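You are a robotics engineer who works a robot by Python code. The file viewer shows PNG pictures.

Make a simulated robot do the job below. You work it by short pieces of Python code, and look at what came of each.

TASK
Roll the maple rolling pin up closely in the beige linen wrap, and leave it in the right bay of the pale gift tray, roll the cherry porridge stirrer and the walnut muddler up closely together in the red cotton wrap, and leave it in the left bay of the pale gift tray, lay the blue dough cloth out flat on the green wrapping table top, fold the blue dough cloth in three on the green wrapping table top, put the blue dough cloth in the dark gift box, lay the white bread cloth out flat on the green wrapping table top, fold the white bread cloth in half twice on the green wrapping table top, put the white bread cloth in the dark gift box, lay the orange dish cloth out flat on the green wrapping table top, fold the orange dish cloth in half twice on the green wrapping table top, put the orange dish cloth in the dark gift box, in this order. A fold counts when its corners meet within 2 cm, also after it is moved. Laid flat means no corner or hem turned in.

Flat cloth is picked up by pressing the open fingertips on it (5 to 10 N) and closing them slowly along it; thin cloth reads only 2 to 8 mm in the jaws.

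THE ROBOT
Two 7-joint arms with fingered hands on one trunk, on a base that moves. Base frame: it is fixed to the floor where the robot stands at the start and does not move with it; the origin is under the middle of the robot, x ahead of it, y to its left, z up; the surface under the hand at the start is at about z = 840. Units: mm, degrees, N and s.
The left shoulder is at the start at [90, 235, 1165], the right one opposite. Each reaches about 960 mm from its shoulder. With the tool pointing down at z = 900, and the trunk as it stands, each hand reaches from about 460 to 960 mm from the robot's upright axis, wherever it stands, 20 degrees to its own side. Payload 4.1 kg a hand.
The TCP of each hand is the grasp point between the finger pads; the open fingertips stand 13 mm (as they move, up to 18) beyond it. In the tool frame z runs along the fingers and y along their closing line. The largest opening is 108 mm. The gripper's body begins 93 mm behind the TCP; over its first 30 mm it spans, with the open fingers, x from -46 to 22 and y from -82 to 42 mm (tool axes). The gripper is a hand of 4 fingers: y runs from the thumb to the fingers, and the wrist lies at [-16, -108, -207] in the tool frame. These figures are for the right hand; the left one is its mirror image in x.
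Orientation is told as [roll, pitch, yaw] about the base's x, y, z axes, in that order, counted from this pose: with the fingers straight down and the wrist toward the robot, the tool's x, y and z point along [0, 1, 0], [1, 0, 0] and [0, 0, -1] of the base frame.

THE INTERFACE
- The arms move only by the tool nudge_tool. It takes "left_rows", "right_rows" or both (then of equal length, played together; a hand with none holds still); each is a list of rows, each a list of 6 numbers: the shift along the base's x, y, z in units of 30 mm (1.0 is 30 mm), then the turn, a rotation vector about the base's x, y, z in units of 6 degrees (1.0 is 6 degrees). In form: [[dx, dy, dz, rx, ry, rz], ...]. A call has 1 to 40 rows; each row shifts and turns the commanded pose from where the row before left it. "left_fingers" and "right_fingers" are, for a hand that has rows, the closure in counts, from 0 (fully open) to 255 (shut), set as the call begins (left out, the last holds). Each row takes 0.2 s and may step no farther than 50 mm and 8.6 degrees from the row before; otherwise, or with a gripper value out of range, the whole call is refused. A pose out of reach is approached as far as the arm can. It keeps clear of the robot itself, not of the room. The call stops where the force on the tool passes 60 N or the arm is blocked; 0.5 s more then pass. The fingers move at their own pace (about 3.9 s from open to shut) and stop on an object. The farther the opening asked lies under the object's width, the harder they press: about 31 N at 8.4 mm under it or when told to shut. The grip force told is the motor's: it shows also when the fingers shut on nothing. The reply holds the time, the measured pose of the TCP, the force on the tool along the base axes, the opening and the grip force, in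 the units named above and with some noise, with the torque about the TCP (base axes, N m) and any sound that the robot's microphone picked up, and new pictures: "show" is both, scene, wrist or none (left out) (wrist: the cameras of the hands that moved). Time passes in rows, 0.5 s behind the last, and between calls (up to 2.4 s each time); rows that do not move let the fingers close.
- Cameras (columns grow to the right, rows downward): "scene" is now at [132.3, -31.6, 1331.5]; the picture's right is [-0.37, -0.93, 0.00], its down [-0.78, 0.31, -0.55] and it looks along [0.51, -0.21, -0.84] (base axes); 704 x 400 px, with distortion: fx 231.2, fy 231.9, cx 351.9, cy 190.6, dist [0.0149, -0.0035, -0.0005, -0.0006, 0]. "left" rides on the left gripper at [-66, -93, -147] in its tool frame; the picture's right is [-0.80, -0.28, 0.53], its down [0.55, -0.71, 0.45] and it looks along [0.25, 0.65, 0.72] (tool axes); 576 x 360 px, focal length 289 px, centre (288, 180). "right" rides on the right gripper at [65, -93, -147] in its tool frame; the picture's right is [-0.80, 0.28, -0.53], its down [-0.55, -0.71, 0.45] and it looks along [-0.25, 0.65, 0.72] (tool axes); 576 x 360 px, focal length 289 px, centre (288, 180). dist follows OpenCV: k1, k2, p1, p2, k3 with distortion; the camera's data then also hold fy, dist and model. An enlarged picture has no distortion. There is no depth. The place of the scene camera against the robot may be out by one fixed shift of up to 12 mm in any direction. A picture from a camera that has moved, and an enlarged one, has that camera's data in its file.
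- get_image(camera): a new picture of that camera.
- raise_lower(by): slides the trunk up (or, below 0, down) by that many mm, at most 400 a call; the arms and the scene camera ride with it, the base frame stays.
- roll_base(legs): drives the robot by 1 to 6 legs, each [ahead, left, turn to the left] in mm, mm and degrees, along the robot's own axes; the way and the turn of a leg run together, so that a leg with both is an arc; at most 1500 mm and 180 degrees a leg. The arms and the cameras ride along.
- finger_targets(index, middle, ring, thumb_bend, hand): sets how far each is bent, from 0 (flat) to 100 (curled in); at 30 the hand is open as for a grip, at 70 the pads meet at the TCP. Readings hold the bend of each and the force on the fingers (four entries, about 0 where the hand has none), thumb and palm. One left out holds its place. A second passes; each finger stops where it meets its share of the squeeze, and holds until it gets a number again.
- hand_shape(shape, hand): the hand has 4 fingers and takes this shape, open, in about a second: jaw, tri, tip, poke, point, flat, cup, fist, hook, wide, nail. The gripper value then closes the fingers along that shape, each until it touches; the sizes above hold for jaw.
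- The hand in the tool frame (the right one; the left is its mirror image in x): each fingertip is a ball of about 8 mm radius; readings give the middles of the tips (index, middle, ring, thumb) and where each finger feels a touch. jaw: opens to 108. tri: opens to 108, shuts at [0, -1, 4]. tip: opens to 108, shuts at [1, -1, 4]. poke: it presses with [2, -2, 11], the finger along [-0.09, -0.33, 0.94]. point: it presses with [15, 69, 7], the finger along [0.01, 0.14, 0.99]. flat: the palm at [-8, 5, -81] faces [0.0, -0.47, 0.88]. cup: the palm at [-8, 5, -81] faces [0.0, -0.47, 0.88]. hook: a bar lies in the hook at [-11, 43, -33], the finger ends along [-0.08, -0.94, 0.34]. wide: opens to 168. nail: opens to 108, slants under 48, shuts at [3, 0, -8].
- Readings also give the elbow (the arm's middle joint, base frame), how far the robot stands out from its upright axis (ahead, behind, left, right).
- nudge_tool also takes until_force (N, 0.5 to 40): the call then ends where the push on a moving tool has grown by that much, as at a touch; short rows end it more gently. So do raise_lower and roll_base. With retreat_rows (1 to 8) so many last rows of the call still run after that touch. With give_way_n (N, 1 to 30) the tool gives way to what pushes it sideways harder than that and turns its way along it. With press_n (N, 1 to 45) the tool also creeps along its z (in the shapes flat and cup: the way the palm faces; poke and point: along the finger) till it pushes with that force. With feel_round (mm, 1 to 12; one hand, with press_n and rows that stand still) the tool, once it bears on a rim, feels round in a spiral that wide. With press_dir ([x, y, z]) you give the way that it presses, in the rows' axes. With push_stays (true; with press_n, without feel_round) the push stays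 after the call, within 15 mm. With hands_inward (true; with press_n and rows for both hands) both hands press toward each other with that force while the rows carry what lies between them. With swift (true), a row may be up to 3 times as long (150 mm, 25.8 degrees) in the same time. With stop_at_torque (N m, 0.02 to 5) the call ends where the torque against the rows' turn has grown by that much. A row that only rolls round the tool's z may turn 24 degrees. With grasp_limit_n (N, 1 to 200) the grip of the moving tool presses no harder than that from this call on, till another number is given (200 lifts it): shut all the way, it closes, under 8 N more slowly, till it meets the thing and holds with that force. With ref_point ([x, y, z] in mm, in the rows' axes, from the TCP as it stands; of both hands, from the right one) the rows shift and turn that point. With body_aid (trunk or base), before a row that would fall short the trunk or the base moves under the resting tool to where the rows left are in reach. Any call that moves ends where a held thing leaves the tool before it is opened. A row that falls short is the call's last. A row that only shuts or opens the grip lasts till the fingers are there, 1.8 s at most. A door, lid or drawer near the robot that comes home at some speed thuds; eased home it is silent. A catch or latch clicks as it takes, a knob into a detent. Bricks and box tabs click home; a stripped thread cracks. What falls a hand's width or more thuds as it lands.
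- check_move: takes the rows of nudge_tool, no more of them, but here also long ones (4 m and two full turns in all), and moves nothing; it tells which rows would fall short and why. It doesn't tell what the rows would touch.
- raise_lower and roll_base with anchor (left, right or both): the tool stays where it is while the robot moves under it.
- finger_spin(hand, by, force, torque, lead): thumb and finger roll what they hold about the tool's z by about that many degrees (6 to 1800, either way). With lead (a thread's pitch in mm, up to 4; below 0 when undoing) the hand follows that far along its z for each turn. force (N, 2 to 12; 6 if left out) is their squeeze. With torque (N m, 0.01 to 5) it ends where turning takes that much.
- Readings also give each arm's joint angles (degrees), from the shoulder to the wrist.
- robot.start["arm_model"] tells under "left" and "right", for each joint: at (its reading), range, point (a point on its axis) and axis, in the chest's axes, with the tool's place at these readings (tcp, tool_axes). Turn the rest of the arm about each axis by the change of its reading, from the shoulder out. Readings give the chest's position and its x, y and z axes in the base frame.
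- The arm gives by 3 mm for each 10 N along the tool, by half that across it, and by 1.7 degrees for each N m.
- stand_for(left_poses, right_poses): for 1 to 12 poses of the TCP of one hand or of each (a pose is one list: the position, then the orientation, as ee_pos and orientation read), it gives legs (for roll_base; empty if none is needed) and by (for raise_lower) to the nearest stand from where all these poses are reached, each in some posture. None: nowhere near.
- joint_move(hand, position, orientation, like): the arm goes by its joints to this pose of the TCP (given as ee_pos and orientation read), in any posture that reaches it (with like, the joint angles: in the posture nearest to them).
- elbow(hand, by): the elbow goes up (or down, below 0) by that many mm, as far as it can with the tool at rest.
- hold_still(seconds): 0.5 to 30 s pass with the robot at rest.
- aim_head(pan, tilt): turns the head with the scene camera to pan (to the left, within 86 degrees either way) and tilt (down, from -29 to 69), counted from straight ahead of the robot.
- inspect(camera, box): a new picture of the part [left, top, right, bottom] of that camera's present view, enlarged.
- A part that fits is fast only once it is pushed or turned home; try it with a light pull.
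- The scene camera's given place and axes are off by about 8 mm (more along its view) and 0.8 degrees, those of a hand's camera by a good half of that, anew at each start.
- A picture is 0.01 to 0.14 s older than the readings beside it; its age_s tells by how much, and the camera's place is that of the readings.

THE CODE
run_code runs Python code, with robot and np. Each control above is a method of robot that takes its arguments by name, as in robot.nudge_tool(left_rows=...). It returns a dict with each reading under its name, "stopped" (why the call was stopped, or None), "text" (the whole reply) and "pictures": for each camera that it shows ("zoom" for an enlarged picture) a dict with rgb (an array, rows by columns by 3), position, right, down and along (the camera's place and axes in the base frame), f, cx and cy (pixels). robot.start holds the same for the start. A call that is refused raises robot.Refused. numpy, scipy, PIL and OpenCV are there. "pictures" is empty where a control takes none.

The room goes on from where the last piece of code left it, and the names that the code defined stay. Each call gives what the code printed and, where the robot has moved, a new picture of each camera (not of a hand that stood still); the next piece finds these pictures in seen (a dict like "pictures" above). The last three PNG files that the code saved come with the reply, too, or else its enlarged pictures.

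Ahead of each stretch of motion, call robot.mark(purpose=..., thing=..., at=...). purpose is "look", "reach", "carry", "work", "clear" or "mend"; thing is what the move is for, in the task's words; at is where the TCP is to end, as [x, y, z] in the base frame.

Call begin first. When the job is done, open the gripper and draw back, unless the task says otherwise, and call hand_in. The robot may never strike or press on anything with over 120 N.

Request:
begin()

```text
The code runs in /workdir/runs/start0.
clock: 0.0
left_ee_pos: [642.2, 204.3, 1065.8]
left_orientation: [0.0, 0.1, 0.0]
left_ft_force: [0.0, 0.0, 0.0]
left_torque: [0.0, 0.0, 0.0]
left_grip_width: 107.6
left_grip_force: 0.0
left_shape: jaw
left_bend: [30.0, 30.0, 30.0, 30.0]
left_finger forces: [0.0, 0.1, 0.1, 0.0, 0.0, 0.0]
left_fingertips: [[-8.7, 61.5, 4.1], [9.6, 61.2, 3.9], [28.1, 62.5, 0.0], [7.1, -61.5, 2.3]]
left_joint angles: [65.5, 58.7, -43.5, 122.7, 58.5, -95.8, 68.1]
left_elbow: [373.0, 493.0, 1136.0]
right_ee_pos: [540.2, -291.3, 1100.8]
right_orientation: [0.0, 0.1, 0.0]
right_ft_force: [0.0, 0.0, 0.0]
right_torque: [0.0, 0.0, 0.0]
right_grip_width: 107.9
right_grip_force: 0.0
right_shape: jaw
right_bend: [30.0, 30.0, 30.0, 30.0]
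right_finger forces: [0.0, 0.0, 0.1, 0.0, 0.0, 0.0]
right_fingertips: [[9.1, 60.3, 4.1], [-10.1, 61.6, 4.2], [-28.8, 62.2, -0.3], [-7.0, -61.0, 2.4]]
right_joint angles: [57.1, 76.3, -21.6, 116.4, -105.2, 94.5, -133.4]
right_elbow: [277.0, -570.0, 1174.0]
trunk travel left (down, up): [-660.0, 280.0]
robot x, y, heading: [-0.5, 2.5, 0.1]
stands out: [720.0, 290.0, 570.0, 650.0]
chest position: [4.6, -0.5, 1152.6]
chest axes: [[1.0, 0.0, -0.004], [0.0, 1.0, 0.0005], [0.004, -0.0005, 1.0]]
head pan, tilt: [-21.8, 56.5]
at 0 s; pictures: scene, right, left
```

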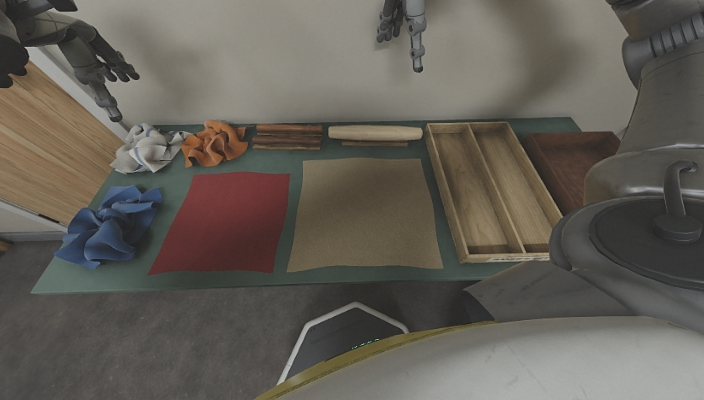

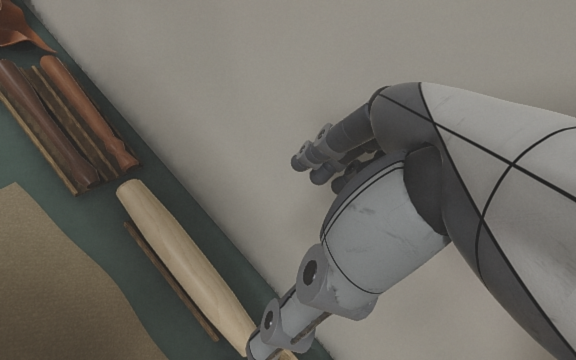

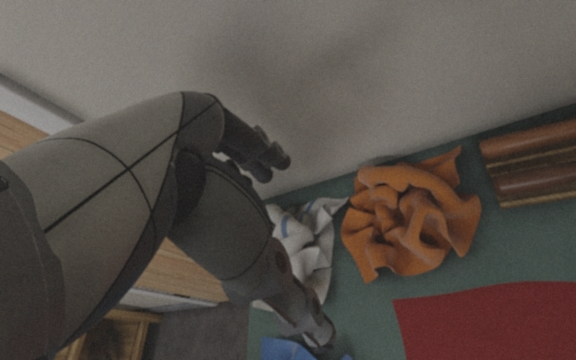

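```python
import numpy as np, cv2, json
from PIL import Image
print(robot.start.keys())
p=robot.start['pictures']
for k,v in p.items():
    print(k,{a:(b if a!='rgb' else b.shape) for a,b in v.items()})
print(robot.start['arm_model'])
r=robot.inspect(camera='scene',box=[20,100,300,300]); 
print(r['text'])
z=r['pictures']['zoom']; print({a:(b if a!='rgb' else b.shape) for a,b in z.items()})
Image.fromarray(z['rgb']).save('a.png')
r=robot.inspect(camera='scene',box=[230,100,470,290]); Image.fromarray(r['pictures']['zoom']['rgb']).save('b.png')
r=robot.inspect(camera='scene',box=[410,100,650,290]); Image.fromarray(r['pictures']['zoom']['rgb']).save('c.png')
```

```text
dict_keys(['stopped', 'text', 'clock', 'left_ee_pos', 'left_orientation', 'left_ft_force', 'left_torque', 'left_grip_width', 'left_grip_force', 'left_shape', 'left_bend', 'left_finger forces', 'left_fingertips', 'left_joint angles', 'left_elbow', 'right_ee_pos', 'right_orientation', 'right_ft_force', 'right_torque', 'right_grip_width', 'right_grip_force', 'right_shape', 'right_bend', 'right_finger forces', 'right_fingertips', 'right_joint angles', 'right_elbow', 'trunk travel left (down, up)', 'robot x, y, heading', 'stands out', 'chest position', 'chest axes', 'head pan, tilt', 'pictures', 'arm_model'])
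scene {'position': array([ 132.3,  -31.6, 1331.5]), 'right': array([-0.3722, -0.9282,  0.001 ]), 'down': array([-0.7757,  0.3104, -0.5494]), 'along': array([ 0.5096, -0.2053, -0.8356]), 'f': 231.2, 'cx': 351.9, 'cy': 190.6, 'fy': 231.9, 'dist': array([ 0.0149, -0.0035, -0.0005, -0.0006,  0.    ]), 'model': 'radial', 'age_s': 0.047, 'rgb': (400, 704, 3)}
right {'position': array([ 449.4, -226. , 1247.9]), 'right': array([ 0.2853, -0.798 ,  0.5308]), 'down': array([-0.706 , -0.5496, -0.4467]), 'along': array([ 0.6482, -0.2474, -0.7201]), 'f': 289.4, 'cx': 288.0, 'cy': 180.0, 'age_s': 0.035, 'rgb': (360, 576, 3)}
left {'position': array([ 549.9,  138.2, 1213.5]), 'right': array([-0.2842, -0.797 , -0.533 ]), 'down': array([-0.7065,  0.5499, -0.4456]), 'along': array([ 0.6482,  0.2499, -0.7193]), 'f': 289.4, 'cx': 288.0, 'cy': 180.0, 'age_s': 0.021, 'rgb': (360, 576, 3)}
{'left': {'at': [65.49, 58.67, -43.53, 122.7, 58.48, -95.8, 68.08], 'range': [[-66.0, 170.0], [-23.0, 147.0], [-147.0, 147.0], [2.0, 144.0], [-164.0, 164.0], [-115.0, 115.0], [-172.0, 172.0]], 'point': [[65.4, 166.2, 0.5], [85.2, 236.0, 12.7], [163.5, 319.3, 1.3], [368.9, 493.6, -15.7], [423.8, 404.5, 19.1], [524.1, 221.6, 124.5], [557.5, 221.6, 80.8]], 'axis': [[0.0012, -0.9555, -0.2951], [0.4115, -0.2685, 0.871], [-0.682, -0.7246, 0.0989], [0.1549, -0.2753, -0.9488], [-0.233, 0.9231, -0.3059], [-0.7374, -0.3728, -0.5632], [-0.6071, 0.0006, 0.7946]], 'slides': [False, False, False, False, False, False, False], 'tcp': [633.7, 205.3, -81.7], 'tool_axes': [[0.0008, 1.0, -0.0001], [1.0, -0.0008, 0.0067], [0.0067, -0.0001, -1.0]]}, 'right': {'at': [57.09, 76.32, -21.59, 116.42, -105.23, 94.53, -133.43], 'range': [[-66.0, 170.0], [-23.0, 147.0], [-147.0, 147.0], [2.0, 144.0], [-164.0, 164.0], [-115.0, 115.0], [-172.0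, 172.0]], 'point': [[65.4, -165.1, 0.6], [83.7, -235.8, 10.2], [133.1, -339.4, 9.0], [272.8, -569.9, 22.9], [348.2, -513.8, 80.6], [422.0, -306.4, 159.2], [455.4, -306.4, 115.5]], 'axis': [[-0.0012, -0.9552, 0.296], [-0.5401, -0.2485, -0.8041], [0.4308, -0.9024, -0.0105], [-0.4735, -0.2359, 0.8486], [0.4964, 0.7244, 0.4783], [-0.5776, 0.687, -0.4409], [0.6068, 0.0, -0.7949]], 'slides': [False, False, False, False, False, False, False], 'tcp': [531.5, -290.2, -47.1], 'tool_axes': [[-0.0006, 1.0, -0.0004], [1.0, 0.0006, 0.0063], [0.0063, -0.0004, -1.0]]}}
2.00 times; it has an f, cx and cy of its own
{'position': array([ 132.3,  -31.6, 1331.5]), 'right': array([-0.3722, -0.9282,  0.001 ]), 'down': array([-0.7757,  0.3104, -0.5494]), 'along': array([ 0.5096, -0.2053, -0.8356]), 'f': 461.7, 'cx': 729.0, 'cy': 179.7, 'age_s': 0.047, 'rgb': (397, 704, 3)}
at 0 s; pictures: a.png, b.png, c.png
```

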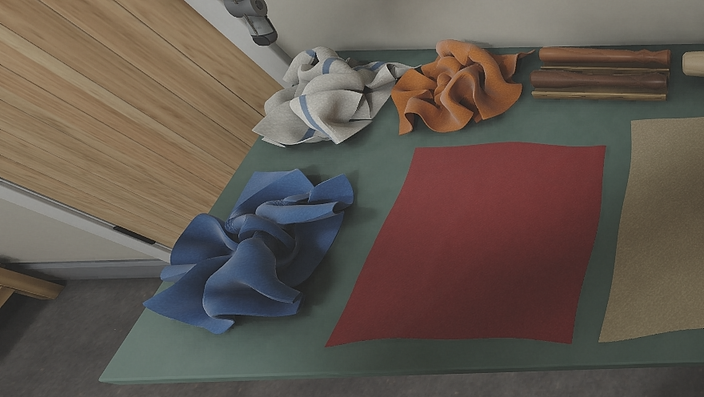

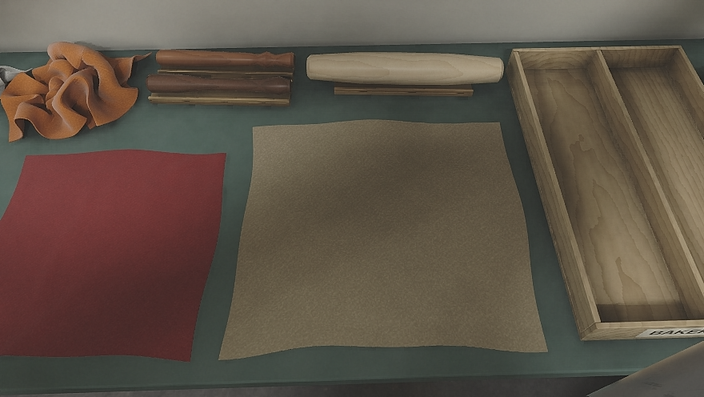

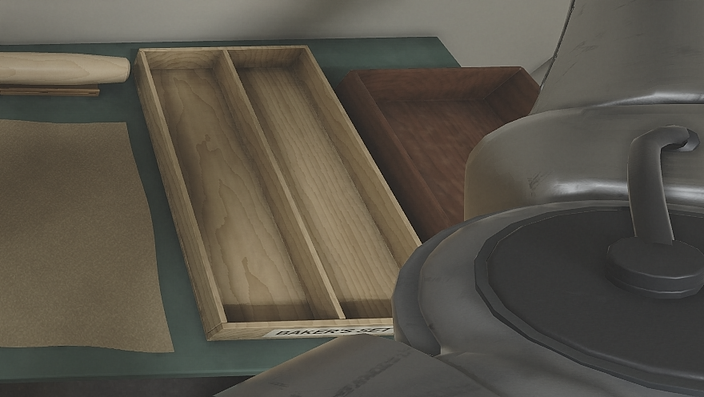

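```python
def ray(c,u,v):
    fx=c['f']; fy=c.get('fy',fx)
    if 'dist' in c and c.get('dist') is not None:
        K=np.array([[fx,0,c['cx']],[0,fy,c['cy']],[0,0,1.]])
        x,y=cv2.undistortPoints(np.array([[[u,v]]],float),K,np.array(c['dist'],float))[0,0]
    else:
        x=(u-c['cx'])/fx; y=(v-c['cy'])/fy
    d=x*np.array(c['right'])+y*np.array(c['down'])+np.array(c['along'])
    return d/np.linalg.norm(d)
def unp(c,u,v,z=840):
    d=ray(c,u,v); o=np.array(c['position'],float)
    return o+d*(z-o[2])/d[2]
def proj(c,P):
    P=np.asarray(P,float); q=P-np.array(c['position'])
    X=q@np.array(c['right']);Y=q@np.array(c['down']);Z=q@np.array(c['along'])
    Z=np.where(Z<1,np.nan,Z)
    x=X/Z;y=Y/Z
    if 'dist' in c and c.get('dist') is not None:
        k1,k2,p1,p2,k3=c['dist']; r2=x*x+y*y; k=1+k1*r2+k2*r2*r2+k3*r2**3
        x,y=x*k+2*p1*x*y+p2*(r2+2*x*x), y*k+p1*(r2+2*y*y)+2*p2*x*y
    return np.stack([c['cx']+c['f']*x,c['cy']+c.get('fy',c['f'])*y],-1)
def tri(obs):
    A=np.zeros((3,3));b=np.zeros(3)
    for c,u,v in obs:
        d=ray(c,u,v);M=np.eye(3)-np.outer(d,d);A+=M;b+=M@np.array(c['position'])
    P=np.linalg.solve(A,b)
    return P,[np.round(proj(c,P)-[u,v],1) for c,u,v in obs]
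def top(c,x0,x1,y0,y1,z=840,s=1.0,grid=50,name=None):
    # image: up = +x, left = +y
    W=int((y1-y0)*s);H=int((x1-x0)*s)
    yy=y1-(np.arange(W)+.5)/s; xx=x1-(np.arange(H)+.5)/s
    Y,X=np.meshgrid(yy,xx)
    uv=proj(c,np.stack([X,Y,np.full_like(X,z)],-1))
    uv=np.nan_to_num(uv,nan=-10).astype(np.float32)
    im=cv2.remap(np.ascontiguousarray(c['rgb']),uv[...,0],uv[...,1],cv2.INTER_CUBIC)
    im=np.clip(im.astype(float)*1.35,0,255).astype(np.uint8)
    if grid:
        ov=im.copy()
        for x in range(int(np.ceil(x0/grid))*grid,int(x1)+1,grid):
            v=int((x1-x)*s);cv2.line(ov,(0,v),(W,v),(255,255,0),1)
        for y in range(int(np.ceil(y0/grid))*grid,int(y1)+1,grid):
            u=int((y1-y)*s);cv2.line(ov,(u,0),(u,H),(255,255,0),1)
        im=cv2.addWeighted(im,.8,ov,.2,0)
        for x in range(int(np.ceil(x0/grid))*grid,int(x1)+1,grid):
            cv2.putText(im,str(x),(2,int((x1-x)*s)-2),0,.35,(255,255,0),1)
        for y in range(int(np.ceil(y0/grid))*grid,int(y1)+1,grid):
            cv2.putText(im,str(y),(int((y1-y)*s)+2,10),0,.35,(255,255,0),1)
    if name: Image.fromarray(im).save(name)
    return im
S0=robot.start['pictures']
c=S0['scene']
top(c,-100,900,-1000,700,s=0.8,grid=100,name='a.png')
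for n,(u,v) in dict(tabFL=(31,293),tabBL=(135,125),tabBR=(571,117),redFL=(149,275),redFR=(273,273),redBL=(193,174),redBR=(290,173),bFL=(287,272),bFR=(443,268),bBL=(303,160),bBR=(420,159)).items():
    print(n,unp(c,u,v).round())
```

```text
tabFL [443. 514. 840.]
tabBL [903. 377. 840.]
tabBR [ 432. -903.  840.]
redFL [395. 307. 840.]
redFR [305.  73. 840.]
redBL [637. 219. 840.]
redBR [546. -20. 840.]
bFL [296.  46. 840.]
bFR [ 183. -257.  840.]
bBL [577. -64. 840.]
bBR [ 459. -368.  840.]
at 0 s; pictures: a.png
```

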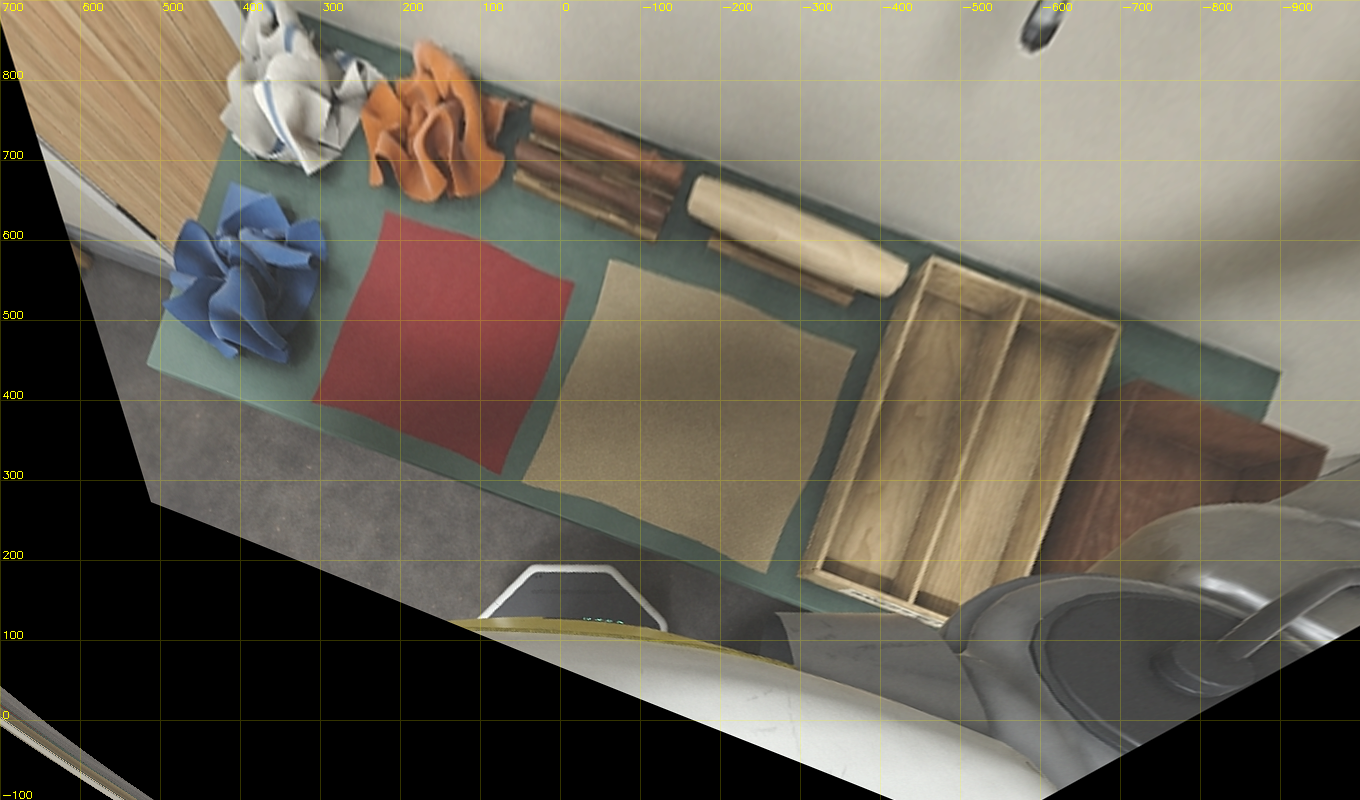

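```python
def zoom(cam,box,name=None):
    r=robot.inspect(camera=cam,box=list(map(int,box))); z=r['pictures']['zoom']
    if name: Image.fromarray(np.clip(z['rgb']*1.25,0,255).astype(np.uint8)).save(name)
    return z
Z1=zoom('scene',[230,105,347,171],'a.png')
Z2=zoom('scene',[318,105,435,171],'b.png')
Z3=zoom('right',[0,30,290,210],'c.png')
print(tri([(S0['scene'],193,174),(S0['left'],393,299)]))
print(tri([(S0['scene'],303,160),(S0['right'],17,182)]))
```

```text
(array([632.1861033 , 207.80225915, 846.90345505]), [array([ 3. , -1.5]), array([-4.2,  5.2])])
(array([572.98309192, -62.99719323, 845.10769784]), [array([-0.3, -0.1]), array([0.2, 0.7])])
at 0 s; pictures: a.png, b.png, c.png
```

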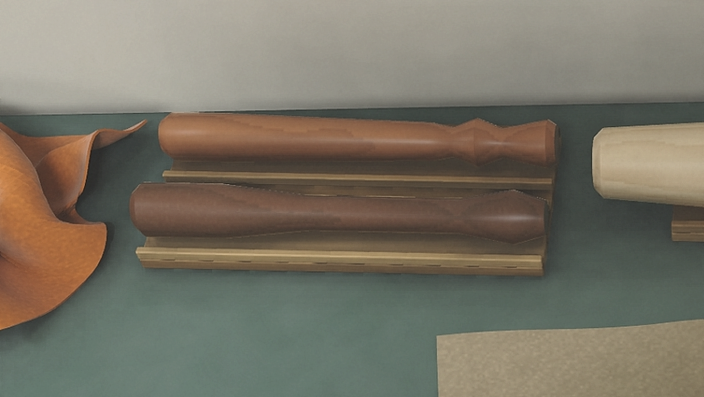

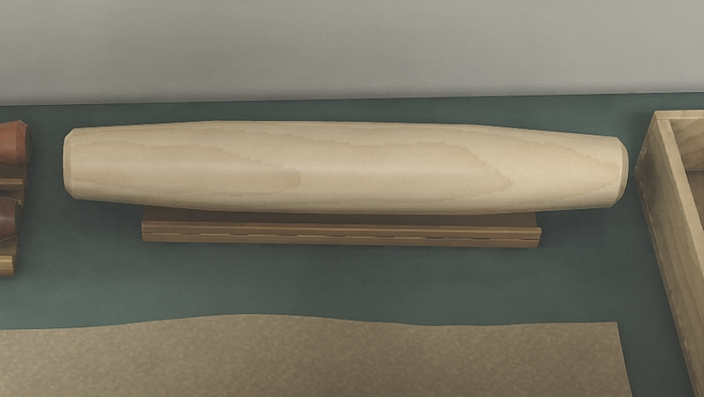

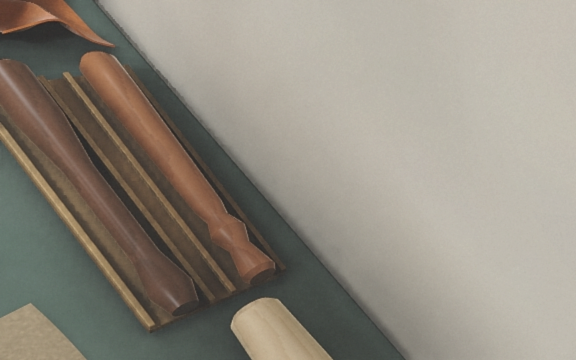

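```python
c=S0['scene']
ZA=zoom('scene',[20,200,260,335]); ZB=zoom('scene',[230,200,470,335])
pts=[unp(c,*p,z=843) for p in [(31,293),(135,125),(571,117)]]
d=pts[2]-pts[1]; print('back edge angle',np.degrees(np.arctan2(d[1],d[0]))+90)
d=pts[1]-pts[0]; print('left edge angle',np.degrees(np.arctan2(d[1],d[0])))
TH=np.radians(-20.2)
def Rz(t): return np.array([[np.cos(t),-np.sin(t),0],[np.sin(t),np.cos(t),0],[0,0,1]])
RT=Rz(TH)
def B(p): return np.asarray(p,float)@RT.T   # table -> base
def T(p): return np.asarray(p,float)@RT     # base -> table
def camT(c):
    d=dict(c)
    for k in ('position','right','down','along'): d[k]=T(c[k])
    return d
top(camT(c),150,850,-800,750,z=843,s=0.9,grid=50,name='a.png')
top(camT(S0['right']),400,850,-400,400,z=843,s=1.2,grid=50,name='b.png')
top(camT(S0['left']),400,850,0,800,z=843,s=1.2,grid=50,name='c.png')
```

```text
back edge angle -20.201655160058053
left edge angle -16.65172440062044
at 0 s; pictures: a.png, b.png, c.png
```

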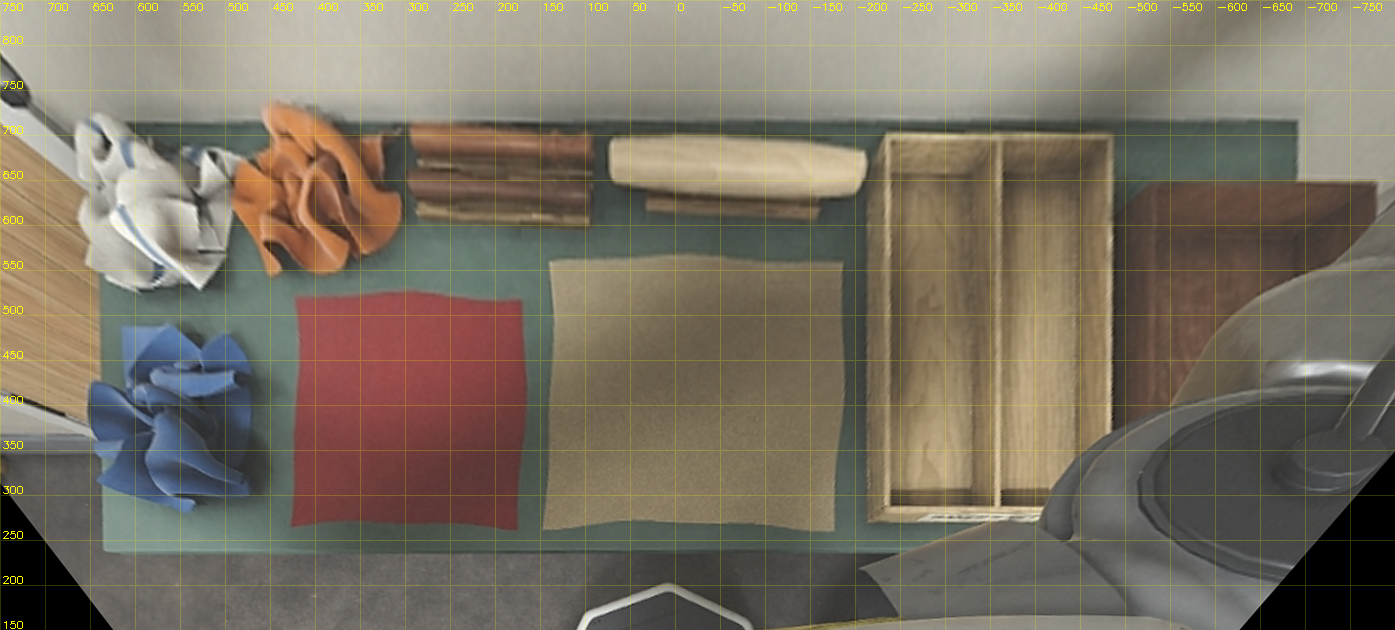

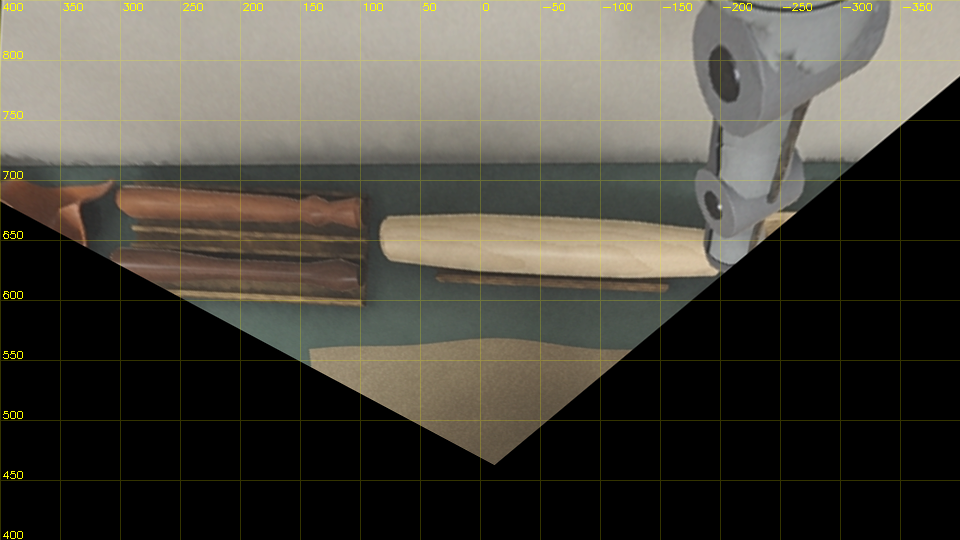

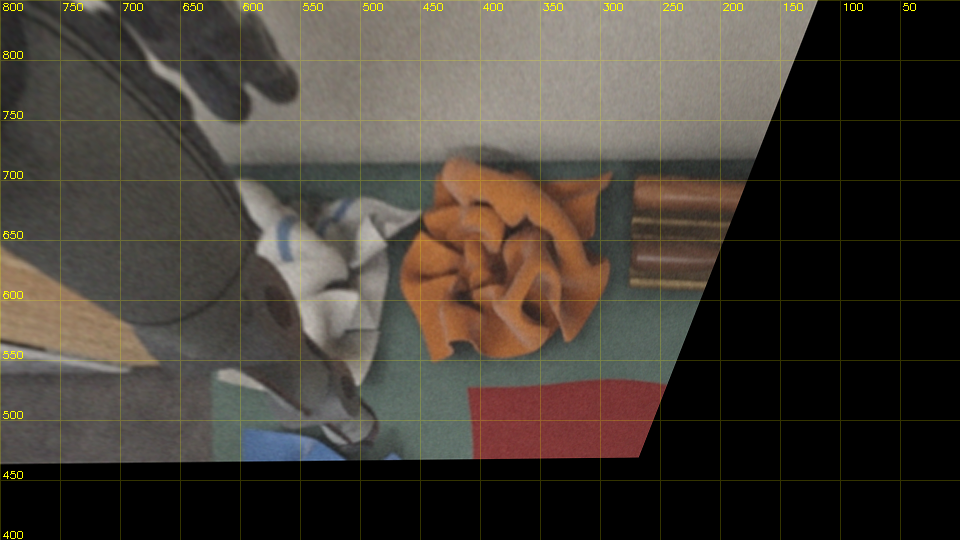

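```python
Zw=zoom('scene',[0,190,117,256],'a.png')
cT=camT(S0['scene'])
for uv in [(20,241),(55,240)]: print(unp(cT,*uv,z=0).round())
z1,z2,z3=camT(Z1),camT(Z2),camT(Z3)
r0=camT(S0['right'])
# pin left end centre, stick ends
print('pin L',tri([(z2,66,163),(z3,252,311)]))
print('stirrer R',tri([(z1,552,143),(z3,260,272)]))
print('stirrer L',tri([(z1,162,137),(z3,93,57)]))
print('muddler R',tri([(z1,545,217),(z3,184,309)]))
print('rest corner',tri([(z1,543,274),(z3,152,331)]))
print('beige corner',tri([(z1,437,336),(z3,31,303)]))
from scipy.spatial.transform import Rotation as Ro
AM=robot.start['arm_model']
def fk(side,q):
    m=AM[side]; M=np.eye(4); pts=[]
    for i in range(7):
        ax=np.array(m['axis'][i]);ax=ax/np.linalg.norm(ax);p=np.array(m['point'][i])
        pts.append(M[:3,:3]@p+M[:3,3])
        R=Ro.from_rotvec(ax*np.radians(q[i]-m['at'][i])).as_matrix()
        A=np.eye(4);A[:3,:3]=R;A[:3,3]=p-R@p
        M=M@A
    return M[:3,:3]@np.array(m['tcp'])+M[:3,3], M[:3,:3]@np.array(m['tool_axes']).T, np.array(pts)
R0=np.array([[0,1,0],[1,0,0],[0,0,-1.]]).T
def Rori(o): return Ro.from_euler('xyz',o,degrees=True).as_matrix()@R0
def ori(R): return Ro.from_matrix(R@R0.T).as_euler('xyz',degrees=True)
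print(fk('right',AM['right']['at'])[2].round())
```

```text
[ 707. 1965.    0.]
[ 708. 1764.    0.]
pin L (array([640.37892894,  67.20523148, 869.58224285]), [array([-1.3, -0.6]), array([0.3, 1. ])])
stirrer R (array([663.65323013,  90.16476968, 862.11830685]), [array([-2.9, -1.6]), array([0.6, 2.4])])
stirrer L (array([673.99254699, 280.81379451, 861.1701525 ]), [array([-1.5, -1.3]), array([0.2, 1.3])])
muddler R (array([612.75268147,  90.58066899, 862.1678302 ]), [array([-1.6, -0.7]), array([0.4, 1.3])])
rest corner (array([596.19562625,  93.71232489, 841.96886218]), [array([-3. , -1.4]), array([0.8, 2.5])])
beige corner (array([558.77582696, 140.19402368, 842.35789145]), [array([-2.7, -1.4]), array([0.7, 2.4])])
[[  65. -165.    1.]
 [  84. -236.   10.]
 [ 133. -339.    9.]
 [ 273. -570.   23.]
 [ 348. -514.   81.]
 [ 422. -306.  159.]
 [ 455. -306.  116.]]
at 0 s; pictures: a.png
```

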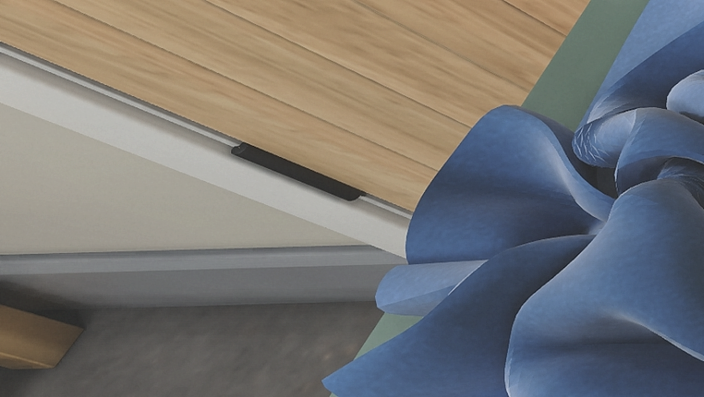

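```python
from scipy.spatial.transform import Slerp
from scipy.optimize import least_squares
ST={'last':robot.start}
def upd(r):
    if 'left_ee_pos' in r: ST['last']=r
    return r
def RoT(o): return Rori(o)               # orientation given in the table frame -> tool axes in table frame
def pose(side,r=None):
    r=r or ST['last']
    return T(r[side+'_ee_pos']), RT.T@Rori(r[side+'_orientation'])
def show(r=None,sides=('left','right'),full=False):
    r=r or ST['last']
    if r.get('stopped'): print('STOPPED:',r['stopped'])
    for s in sides:
        p,R=pose(s,r)
        print(s,'pos',p.round(1),'ori',ori(R).round(1),'F',T(r[s+'_ft_force']).round(1),'w',r[s+'_grip_width'],'gf',r[s+'_grip_force'],'ff',r[s+'_finger forces'])
        if full: print('   q',r[s+'_joint angles'],'elbow',T(r[s+'_elbow']).round(),'tips',(np.array(r[s+'_fingertips'])@R.T+p).round(1).tolist())
    for l in r['text'].split('\n'):
        if not any(l.startswith(k) for k in ('left_','right_','clock','trunk travel','robot x','stands out','chest ','head pan')): print('  |',l)
def ik(side,p,R,q0,w=0.0):
    lo,hi=np.array(AM[side]['range']).T
    q0=np.clip(q0,lo+1,hi-1)
    def f(q):
        pp,RR,_=fk(side,q)
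        return np.r_[pp-p,200*Ro.from_matrix(RR@R.T).as_rotvec(),0.02*(q-q0)]
    s=least_squares(f,q0,bounds=(lo,hi),max_nfev=60)
    return s.x,np.linalg.norm(s.fun[:6])
ZC=1152.6
def test(side,stand,p,o,q0=None,dz=0):
    pc=np.array(p,float)-[stand[0]+5,stand[1],ZC+dz]
    q,e=ik(side,pc,Rori(o),np.array(q0 if q0 is not None else AM[side]['at'],float))
    return q.round(),round(e,1),(fk(side,q)[2][3]+[stand[0]+5,stand[1],ZC+dz]).round()
st=(-200,-20)
for side,p,o in [('right',(642,-70,868),(0,-10,0)),('right',(375,-20,868),(0,0,0)),('right',(275,-130,850),(0,0,0)),('right',(275,-130,850),(0,0,20)),('right',(430,-130,860),(0,35,0)),('right',(330,-110,870),(0,-28,0)),('right',(480,-400,875),(0,0,90)),
   ('left',(275,90,850),(0,0,0)),('left',(430,90,860),(0,35,0)),('left',(330,70,870),(0,-28,0))]:
    print(side,p,o,*test(side,st,p,o))
```

```text
right (642, -70, 868) (0, -10, 0) [  68.   24.  -46.   57. -149.   62. -136.] 0.0 [ 253. -313. 1055.]
right (375, -20, 868) (0, 0, 0) [  60.   30.  -52.  108. -146.   98. -109.] 0.0 [ 229. -364. 1021.]
right (275, -130, 850) (0, 0, 0) [  45.   44.  -46.  132. -146.  103. -108.] 0.0 [ 152. -473.  986.]
right (275, -130, 850) (0, 0, 20) [  43.   50.  -44.  131. -138.   86. -127.] 0.0 [ 128. -507.  997.]
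right (430, -130, 860) (0, 35, 0) [  63.   34.  -45.   71. -116.   99. -140.] 0.0 [ 232. -384. 1047.]
right (330, -110, 870) (0, -28, 0) [  89.   40. -103.  135. -164.  100.  -57.] 0.1 [ 256. -374. 1196.]
right (480, -400, 875) (0, 0, 90) [  99.   48. -147.   50. -164.  -71. -115.] 6.3 [ 230. -415. 1257.]
left (275, 90, 850) (0, 0, 0) [  43.   44.  -68.  143.   20. -105.   90.] 0.0 [139. 432. 965.]
left (430, 90, 860) (0, 35, 0) [ 62.  36. -55.  93.  70. -99.  63.] 0.0 [ 227.  355. 1044.]
left (330, 70, 870) (0, -28, 0) [ 41.  41. -78. 134. -18. -99.  89.] 0.0 [129. 416. 938.]
at 0 s; pictures: none, as the robot has not moved
```

```python
def ikm(side,p,R,q0):
    lo,hi=np.array(AM[side]['range']).T; mid=(lo+hi)/2; half=(hi-lo)/2
    def f(q):
        pp,RR,_=fk(side,q)
        return np.r_[pp-p,200*Ro.from_matrix(RR@R.T).as_rotvec(),3*((q-mid)/half)**4]
    s=least_squares(f,np.clip(q0,lo+1,hi-1),bounds=(lo,hi),max_nfev=40)
    return s.x,np.linalg.norm(s.fun[:6]),np.min(np.minimum(s.x-lo,hi-s.x))
P=[('right',(670,-70,862),(0,-20,0)),('right',(275,-130,850),(0,0,0)),('right',(430,-130,860),(0,35,0)),('right',(300,-110,870),(0,-28,0)),('right',(480,-400,875),(0,0,80)),('right',(550,-130,850),(0,20,0)),
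   ('left',(275,90,850),(0,0,0)),('left',(430,90,860),(0,35,0)),('left',(300,70,870),(0,-28,0))]
for ar in (-240,-190,-140):
  for dz in (0,80,160):
    out=[]
    for side,p,o in P:
        pc=np.array(p,float)-[ar+5,-60,ZC+dz]
        q,e,m=ikm(side,pc,Rori(o),np.array(AM[side]['at'],float)); out.append('%4.0f%s'%(m,'!' if e>2 else ' '))
    print(ar,dz,''.join(out))
```

```text
-240 0   26   23   31   10    1   18    4   40   11 
-240 80    6   23   29    8    3   13   13   44   20 
-240 160    0!  15   24    6    4    0!  24   46   32 
-190 0   35   15   40   11    0!  32    0   41    5 
-190 80   31   20   39    9    1   30    7   42   15 
-190 160   22   12   36   10    4   25   19   47   27 
-140 0   27    8   43    8    0!  43    0   34    1 
-140 80   22   14   47   14    0   42    4   38   11 
-140 160   17    9   46    9    3   40   13   45   23
at 0 s; pictures: none, as the robot has not moved
```

```python
qr=np.array(AM['right']['at'],float)
for lr in (-400,-300,-200,-60):
  for yaw in (90,-90):
    q=qr.copy()
    for t in np.linspace(0,1,6):
        pc=np.array((480,-60+t*(-340)-0*lr,875),float)-[-195,-60+t*(lr+60),ZC+100]
        q,e,m=ikm('right',pc,Rori((0,0,yaw*t)),q)
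    print(lr,yaw,q.round(),round(e,1),round(m))
for side in ('right','left'):
  s=1 if side=='left' else -1
  for yaw in (0,20,45,70,90):
    q=np.array(AM[side]['at'],float)
    for t in np.linspace(0,1,4):
        pc=np.array((400,s*150,850),float)-[-195,0,ZC+100]
        q,e,m=ikm(side,pc,Rori((0,0,-s*yaw*t)),q)
    print(side,yaw,q.round(),round(e,1),round(m))
```

```text
-400 90 [ 102.   14. -142.   56. -153.  -41. -100.] 0.1 5
-400 -90 [  88.    1. -106.   28.  -92.   95.  -46.] 0.1 20
-300 90 [ 101.   24. -143.   61. -155.  -44. -107.] 0.1 4
-300 -90 [  89.   17. -109.   49.  -91.   90.  -41.] 0.0 25
-200 90 [  98.   32. -144.   60. -158.  -50. -112.] 0.1 3
-200 -90 [  87.   30. -108.   60.  -96.   87.  -41.] 0.0 28
-60 90 [  91.   41. -145.   49. -162.  -63. -118.] 0.1 2
-60 -90 [  82.   45. -105.   65. -104.   83.  -49.] 0.0 32
right 0 [  75.   51.  -94.  104. -141.   59.  -89.] 0.0 23
right 20 [  69.   55.  -87.  102. -136.   45. -117.] 0.0 28
right 45 [  93.   49. -125.   94. -119.    7. -132.] 0.1 22
right 70 [ 101.   38. -140.   87. -143.  -18. -115.] 0.1 7
right 90 [ 101.   33. -143.   80. -152.  -33. -119.] 0.1 4
left 0 [ 49.  49. -78. 116.  20. -73.  88.] 0.0 28
left 20 [ 43.  51. -69. 115.  25. -61.  63.] 0.0 29
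left 45 [ 41.  52. -62. 113.  45. -50.  26.] 0.0 31
left 70 [ 46.  53. -61. 107.  74. -48. -14.] 0.0 37
left 90 [ 51.  50. -61.  99.  94. -56. -44.] 0.0 45
at 0 s; pictures: none, as the robot has not moved
```

```python
def base_T(r=None):
    r=r or ST['last']; x,y,h=r['robot x, y, heading']
    p=T([x,y,0]); return p[0],p[1],h-np.degrees(TH)
def drive_to(a,l,h=0,**kw):
    a0,l0,h0=base_T()
    d=Rz(-np.radians(h0))@np.array([a-a0,l-l0,0]); t=np.radians(h-h0)
    if abs(t)>1e-3:
        V=np.array([[np.sin(t),-(1-np.cos(t))],[1-np.cos(t),np.sin(t)]])/t
        d=np.linalg.solve(V,d[:2])
    r=upd(robot.roll_base(legs=[[float(d[0]),float(d[1]),float(h-h0)]],**kw)); print('base',np.round(base_T(),1)); return r
def mark(purpose,thing,p): robot.mark(purpose=purpose,thing=thing,at=[float(x) for x in B(p)])
mark('reach','maple rolling pin',(642,-65,868))
r=drive_to(-190,-50); show(r)
r=upd(robot.raise_lower(by=90)); show(r)
r=upd(robot.aim_head(pan=0,tilt=50)); show(r,full=True)
S1=r['pictures']['scene']; R1=r
top(camT(S1),150,850,-800,750,z=843,s=0.9,grid=50,name='a.png')
```

```text
base [-193.1  -53.2    0.4]
left pos [ 445.4  157.9 1065.4] ori [0.1 0.1 0.6] F [-1.8 -0.2 -0.5] w 107.6 gf 0.0 ff [0.0, 0.0, 0.0, 0.1, 0.1, 0.0]
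right pos [ 349.4 -338.8 1100.4] ori [0.1 0.2 0.7] F [-1.3 -1.5  0.7] w 107.9 gf 0.1 ff [0.1, 0.1, 0.0, 0.1, 0.0, 0.1]
left pos [ 445.8  157.6 1155. ] ori [0.1 0.2 0.6] F [-0.2 -0.6  0.8] w 107.6 gf 0.1 ff [0.0, 0.1, 0.1, 0.1, 0.0, 0.1]
right pos [ 350.  -338.8 1190. ] ori [0.1 0.2 0.7] F [-1.7 -0.2 -0.4] w 107.9 gf 0.0 ff [0.0, 0.1, 0.0, 0.0, 0.0, 0.1]
left pos [ 445.1  157.9 1155.3] ori [0.1 0.1 0.6] F [-0.6 -0.7  0.3] w 107.6 gf 0.0 ff [0.0, 0.0, 0.1, 0.0, 0.0, 0.0]
   q [65.5, 58.7, -43.6, 122.7, 58.5, -95.8, 68.1] elbow [ 172.  444. 1226.] tips [[506.7, 149.9, 1151.1], [506.2, 168.2, 1151.3], [507.4, 186.7, 1155.2], [383.6, 164.4, 1153.1]]
right pos [ 349.  -338.9 1190.5] ori [0.1 0.2 0.7] F [-0.1 -1.7 -0.1] w 107.9 gf 0.0 ff [0.1, 0.1, 0.1, 0.1, 0.0, 0.1]
   q [57.0, 76.4, -21.6, 116.4, -105.2, 94.5, -133.4] elbow [  89. -621. 1264.] tips [[409.2, -329.1, 1186.2], [410.7, -348.3, 1186.1], [411.5, -367.0, 1190.5], [288.1, -346.7, 1188.3]]
at 5 s; pictures: scene, right, left, a.png
```

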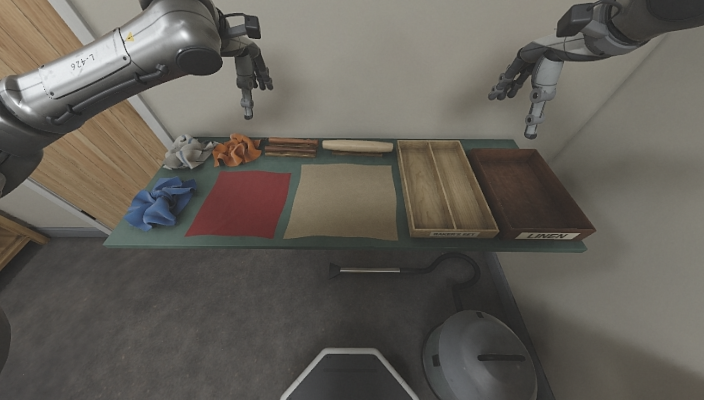

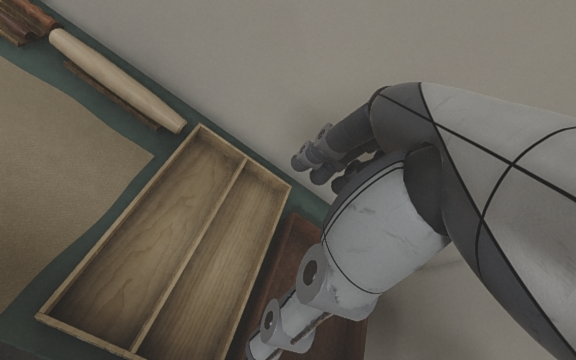

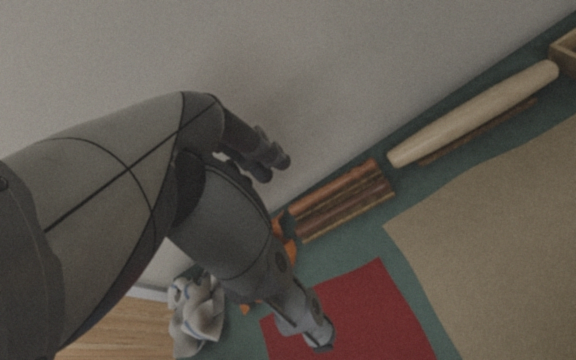

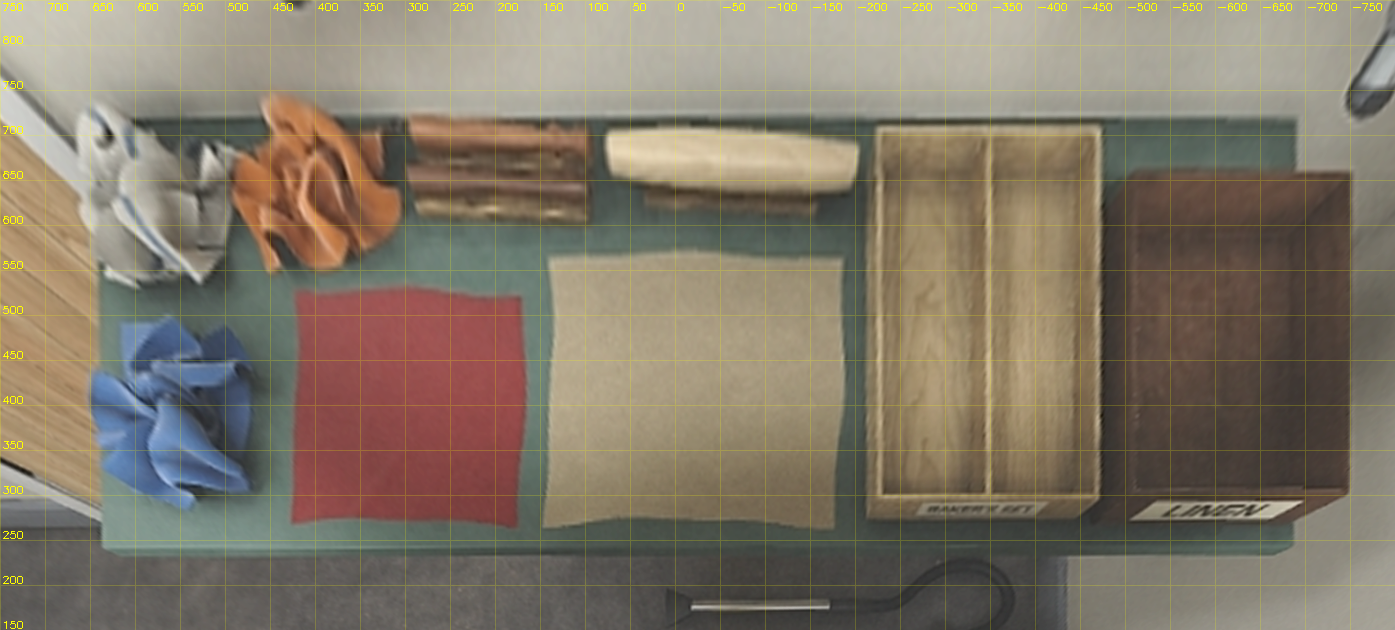

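```python
c1=camT(S1)
print('right wall',unp(c1,503,275,0).round(),unp(c1,548,395,0).round(),'vacuum',unp(c1,422,355,150).round(),unp(c1,478,311,150).round(),'nozzle',unp(c1,332,270,30).round())
H1={k:seen[k] for k in ('left','right')}
def tipsT(side,r=None):
    r=r or ST['last']; p,R=pose(side,r); return np.array(r[side+'_fingertips'])@R.T+p
def overlay(z,pts,rad=8,name=None,gain=1.3,col=(0,255,0)):
    im=np.ascontiguousarray(np.clip(z['rgb']*gain,0,255).astype(np.uint8)); c=camT(z)
    for P in pts:
        uv=proj(c,P)
        if np.isnan(uv).any(): continue
        d=(np.array(P)-c['position'])@c['along']
        cv2.circle(im,tuple(int(round(x)) for x in uv),max(1,int(round(rad*c['f']/d))),col,1)
    if name: Image.fromarray(im).save(name)
    return im
zl=zoom('scene',[190,55,307,121+5]); zr=zoom('scene',[465,70,590,142])
a=overlay(zl,tipsT('left'));b=overlay(zr,tipsT('right'))
h=min(a.shape[0],b.shape[0])
Image.fromarray(np.hstack([a[:h],b[:h]])).save('a.png')
a=overlay(H1['left'],tipsT('left'));b=overlay(H1['right'],tipsT('right'))
Image.fromarray(cv2.resize(np.hstack([a,b]),None,fx=1.3,fy=1.3)).save('b.png')
```

```text
right wall [ 479. -975.    0.] [ -70. -957.    0.] vacuum [  58. -368.  150.] [ 242. -681.  150.] nozzle [484.  76.  30.]
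at 5 s; pictures: a.png, b.png
```

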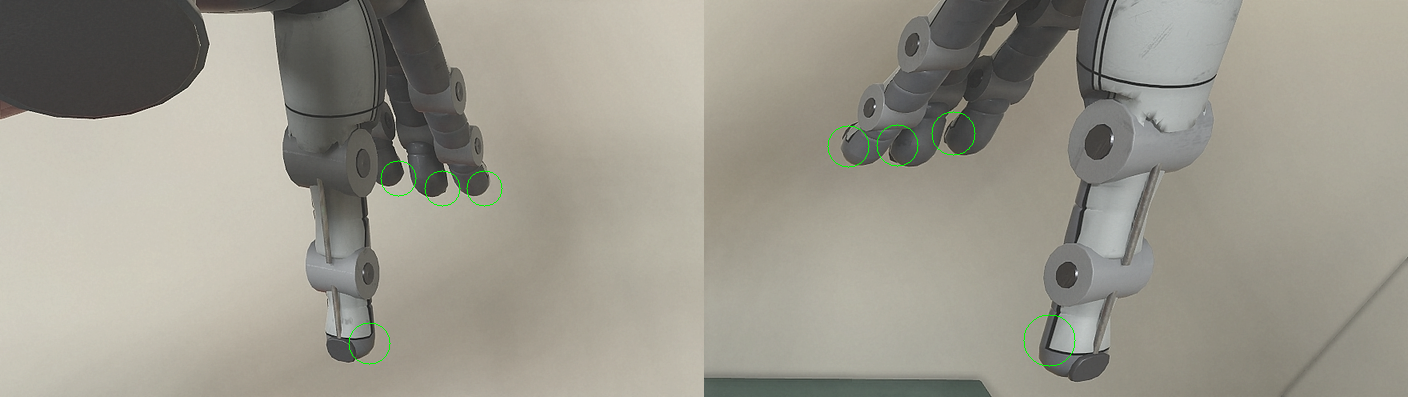

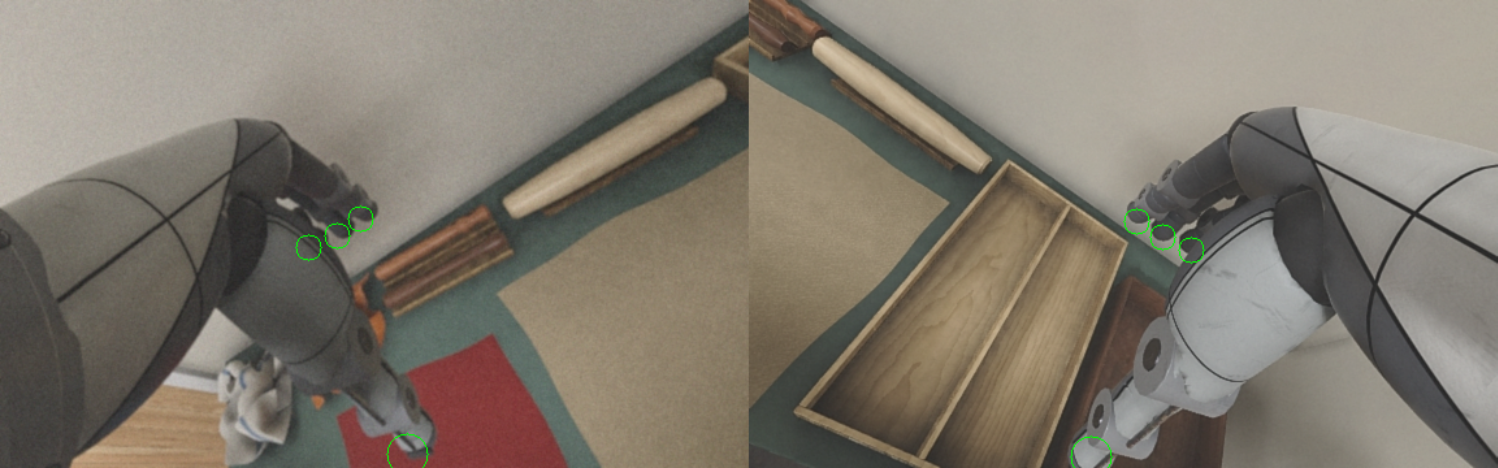

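```python
Y1=zoom('scene',[175,128,409,260],'a.png')
Y2=zoom('scene',[380,128,614,260],'b.png')
YL=zoom('left',[240,130,480,330]); YR=zoom('right',[10,90,310,340])
a=np.clip(YL['rgb']*1.25,0,255).astype(np.uint8);b=np.clip(YR['rgb']*1.25,0,255).astype(np.uint8)
print(a.shape,b.shape)
h=min(a.shape[0],b.shape[0]); Image.fromarray(np.hstack([a[:h],b[:h]])).save('c.png')
```

```text
(360, 576, 3) (360, 576, 3)
at 5 s; pictures: a.png, b.png, c.png
```

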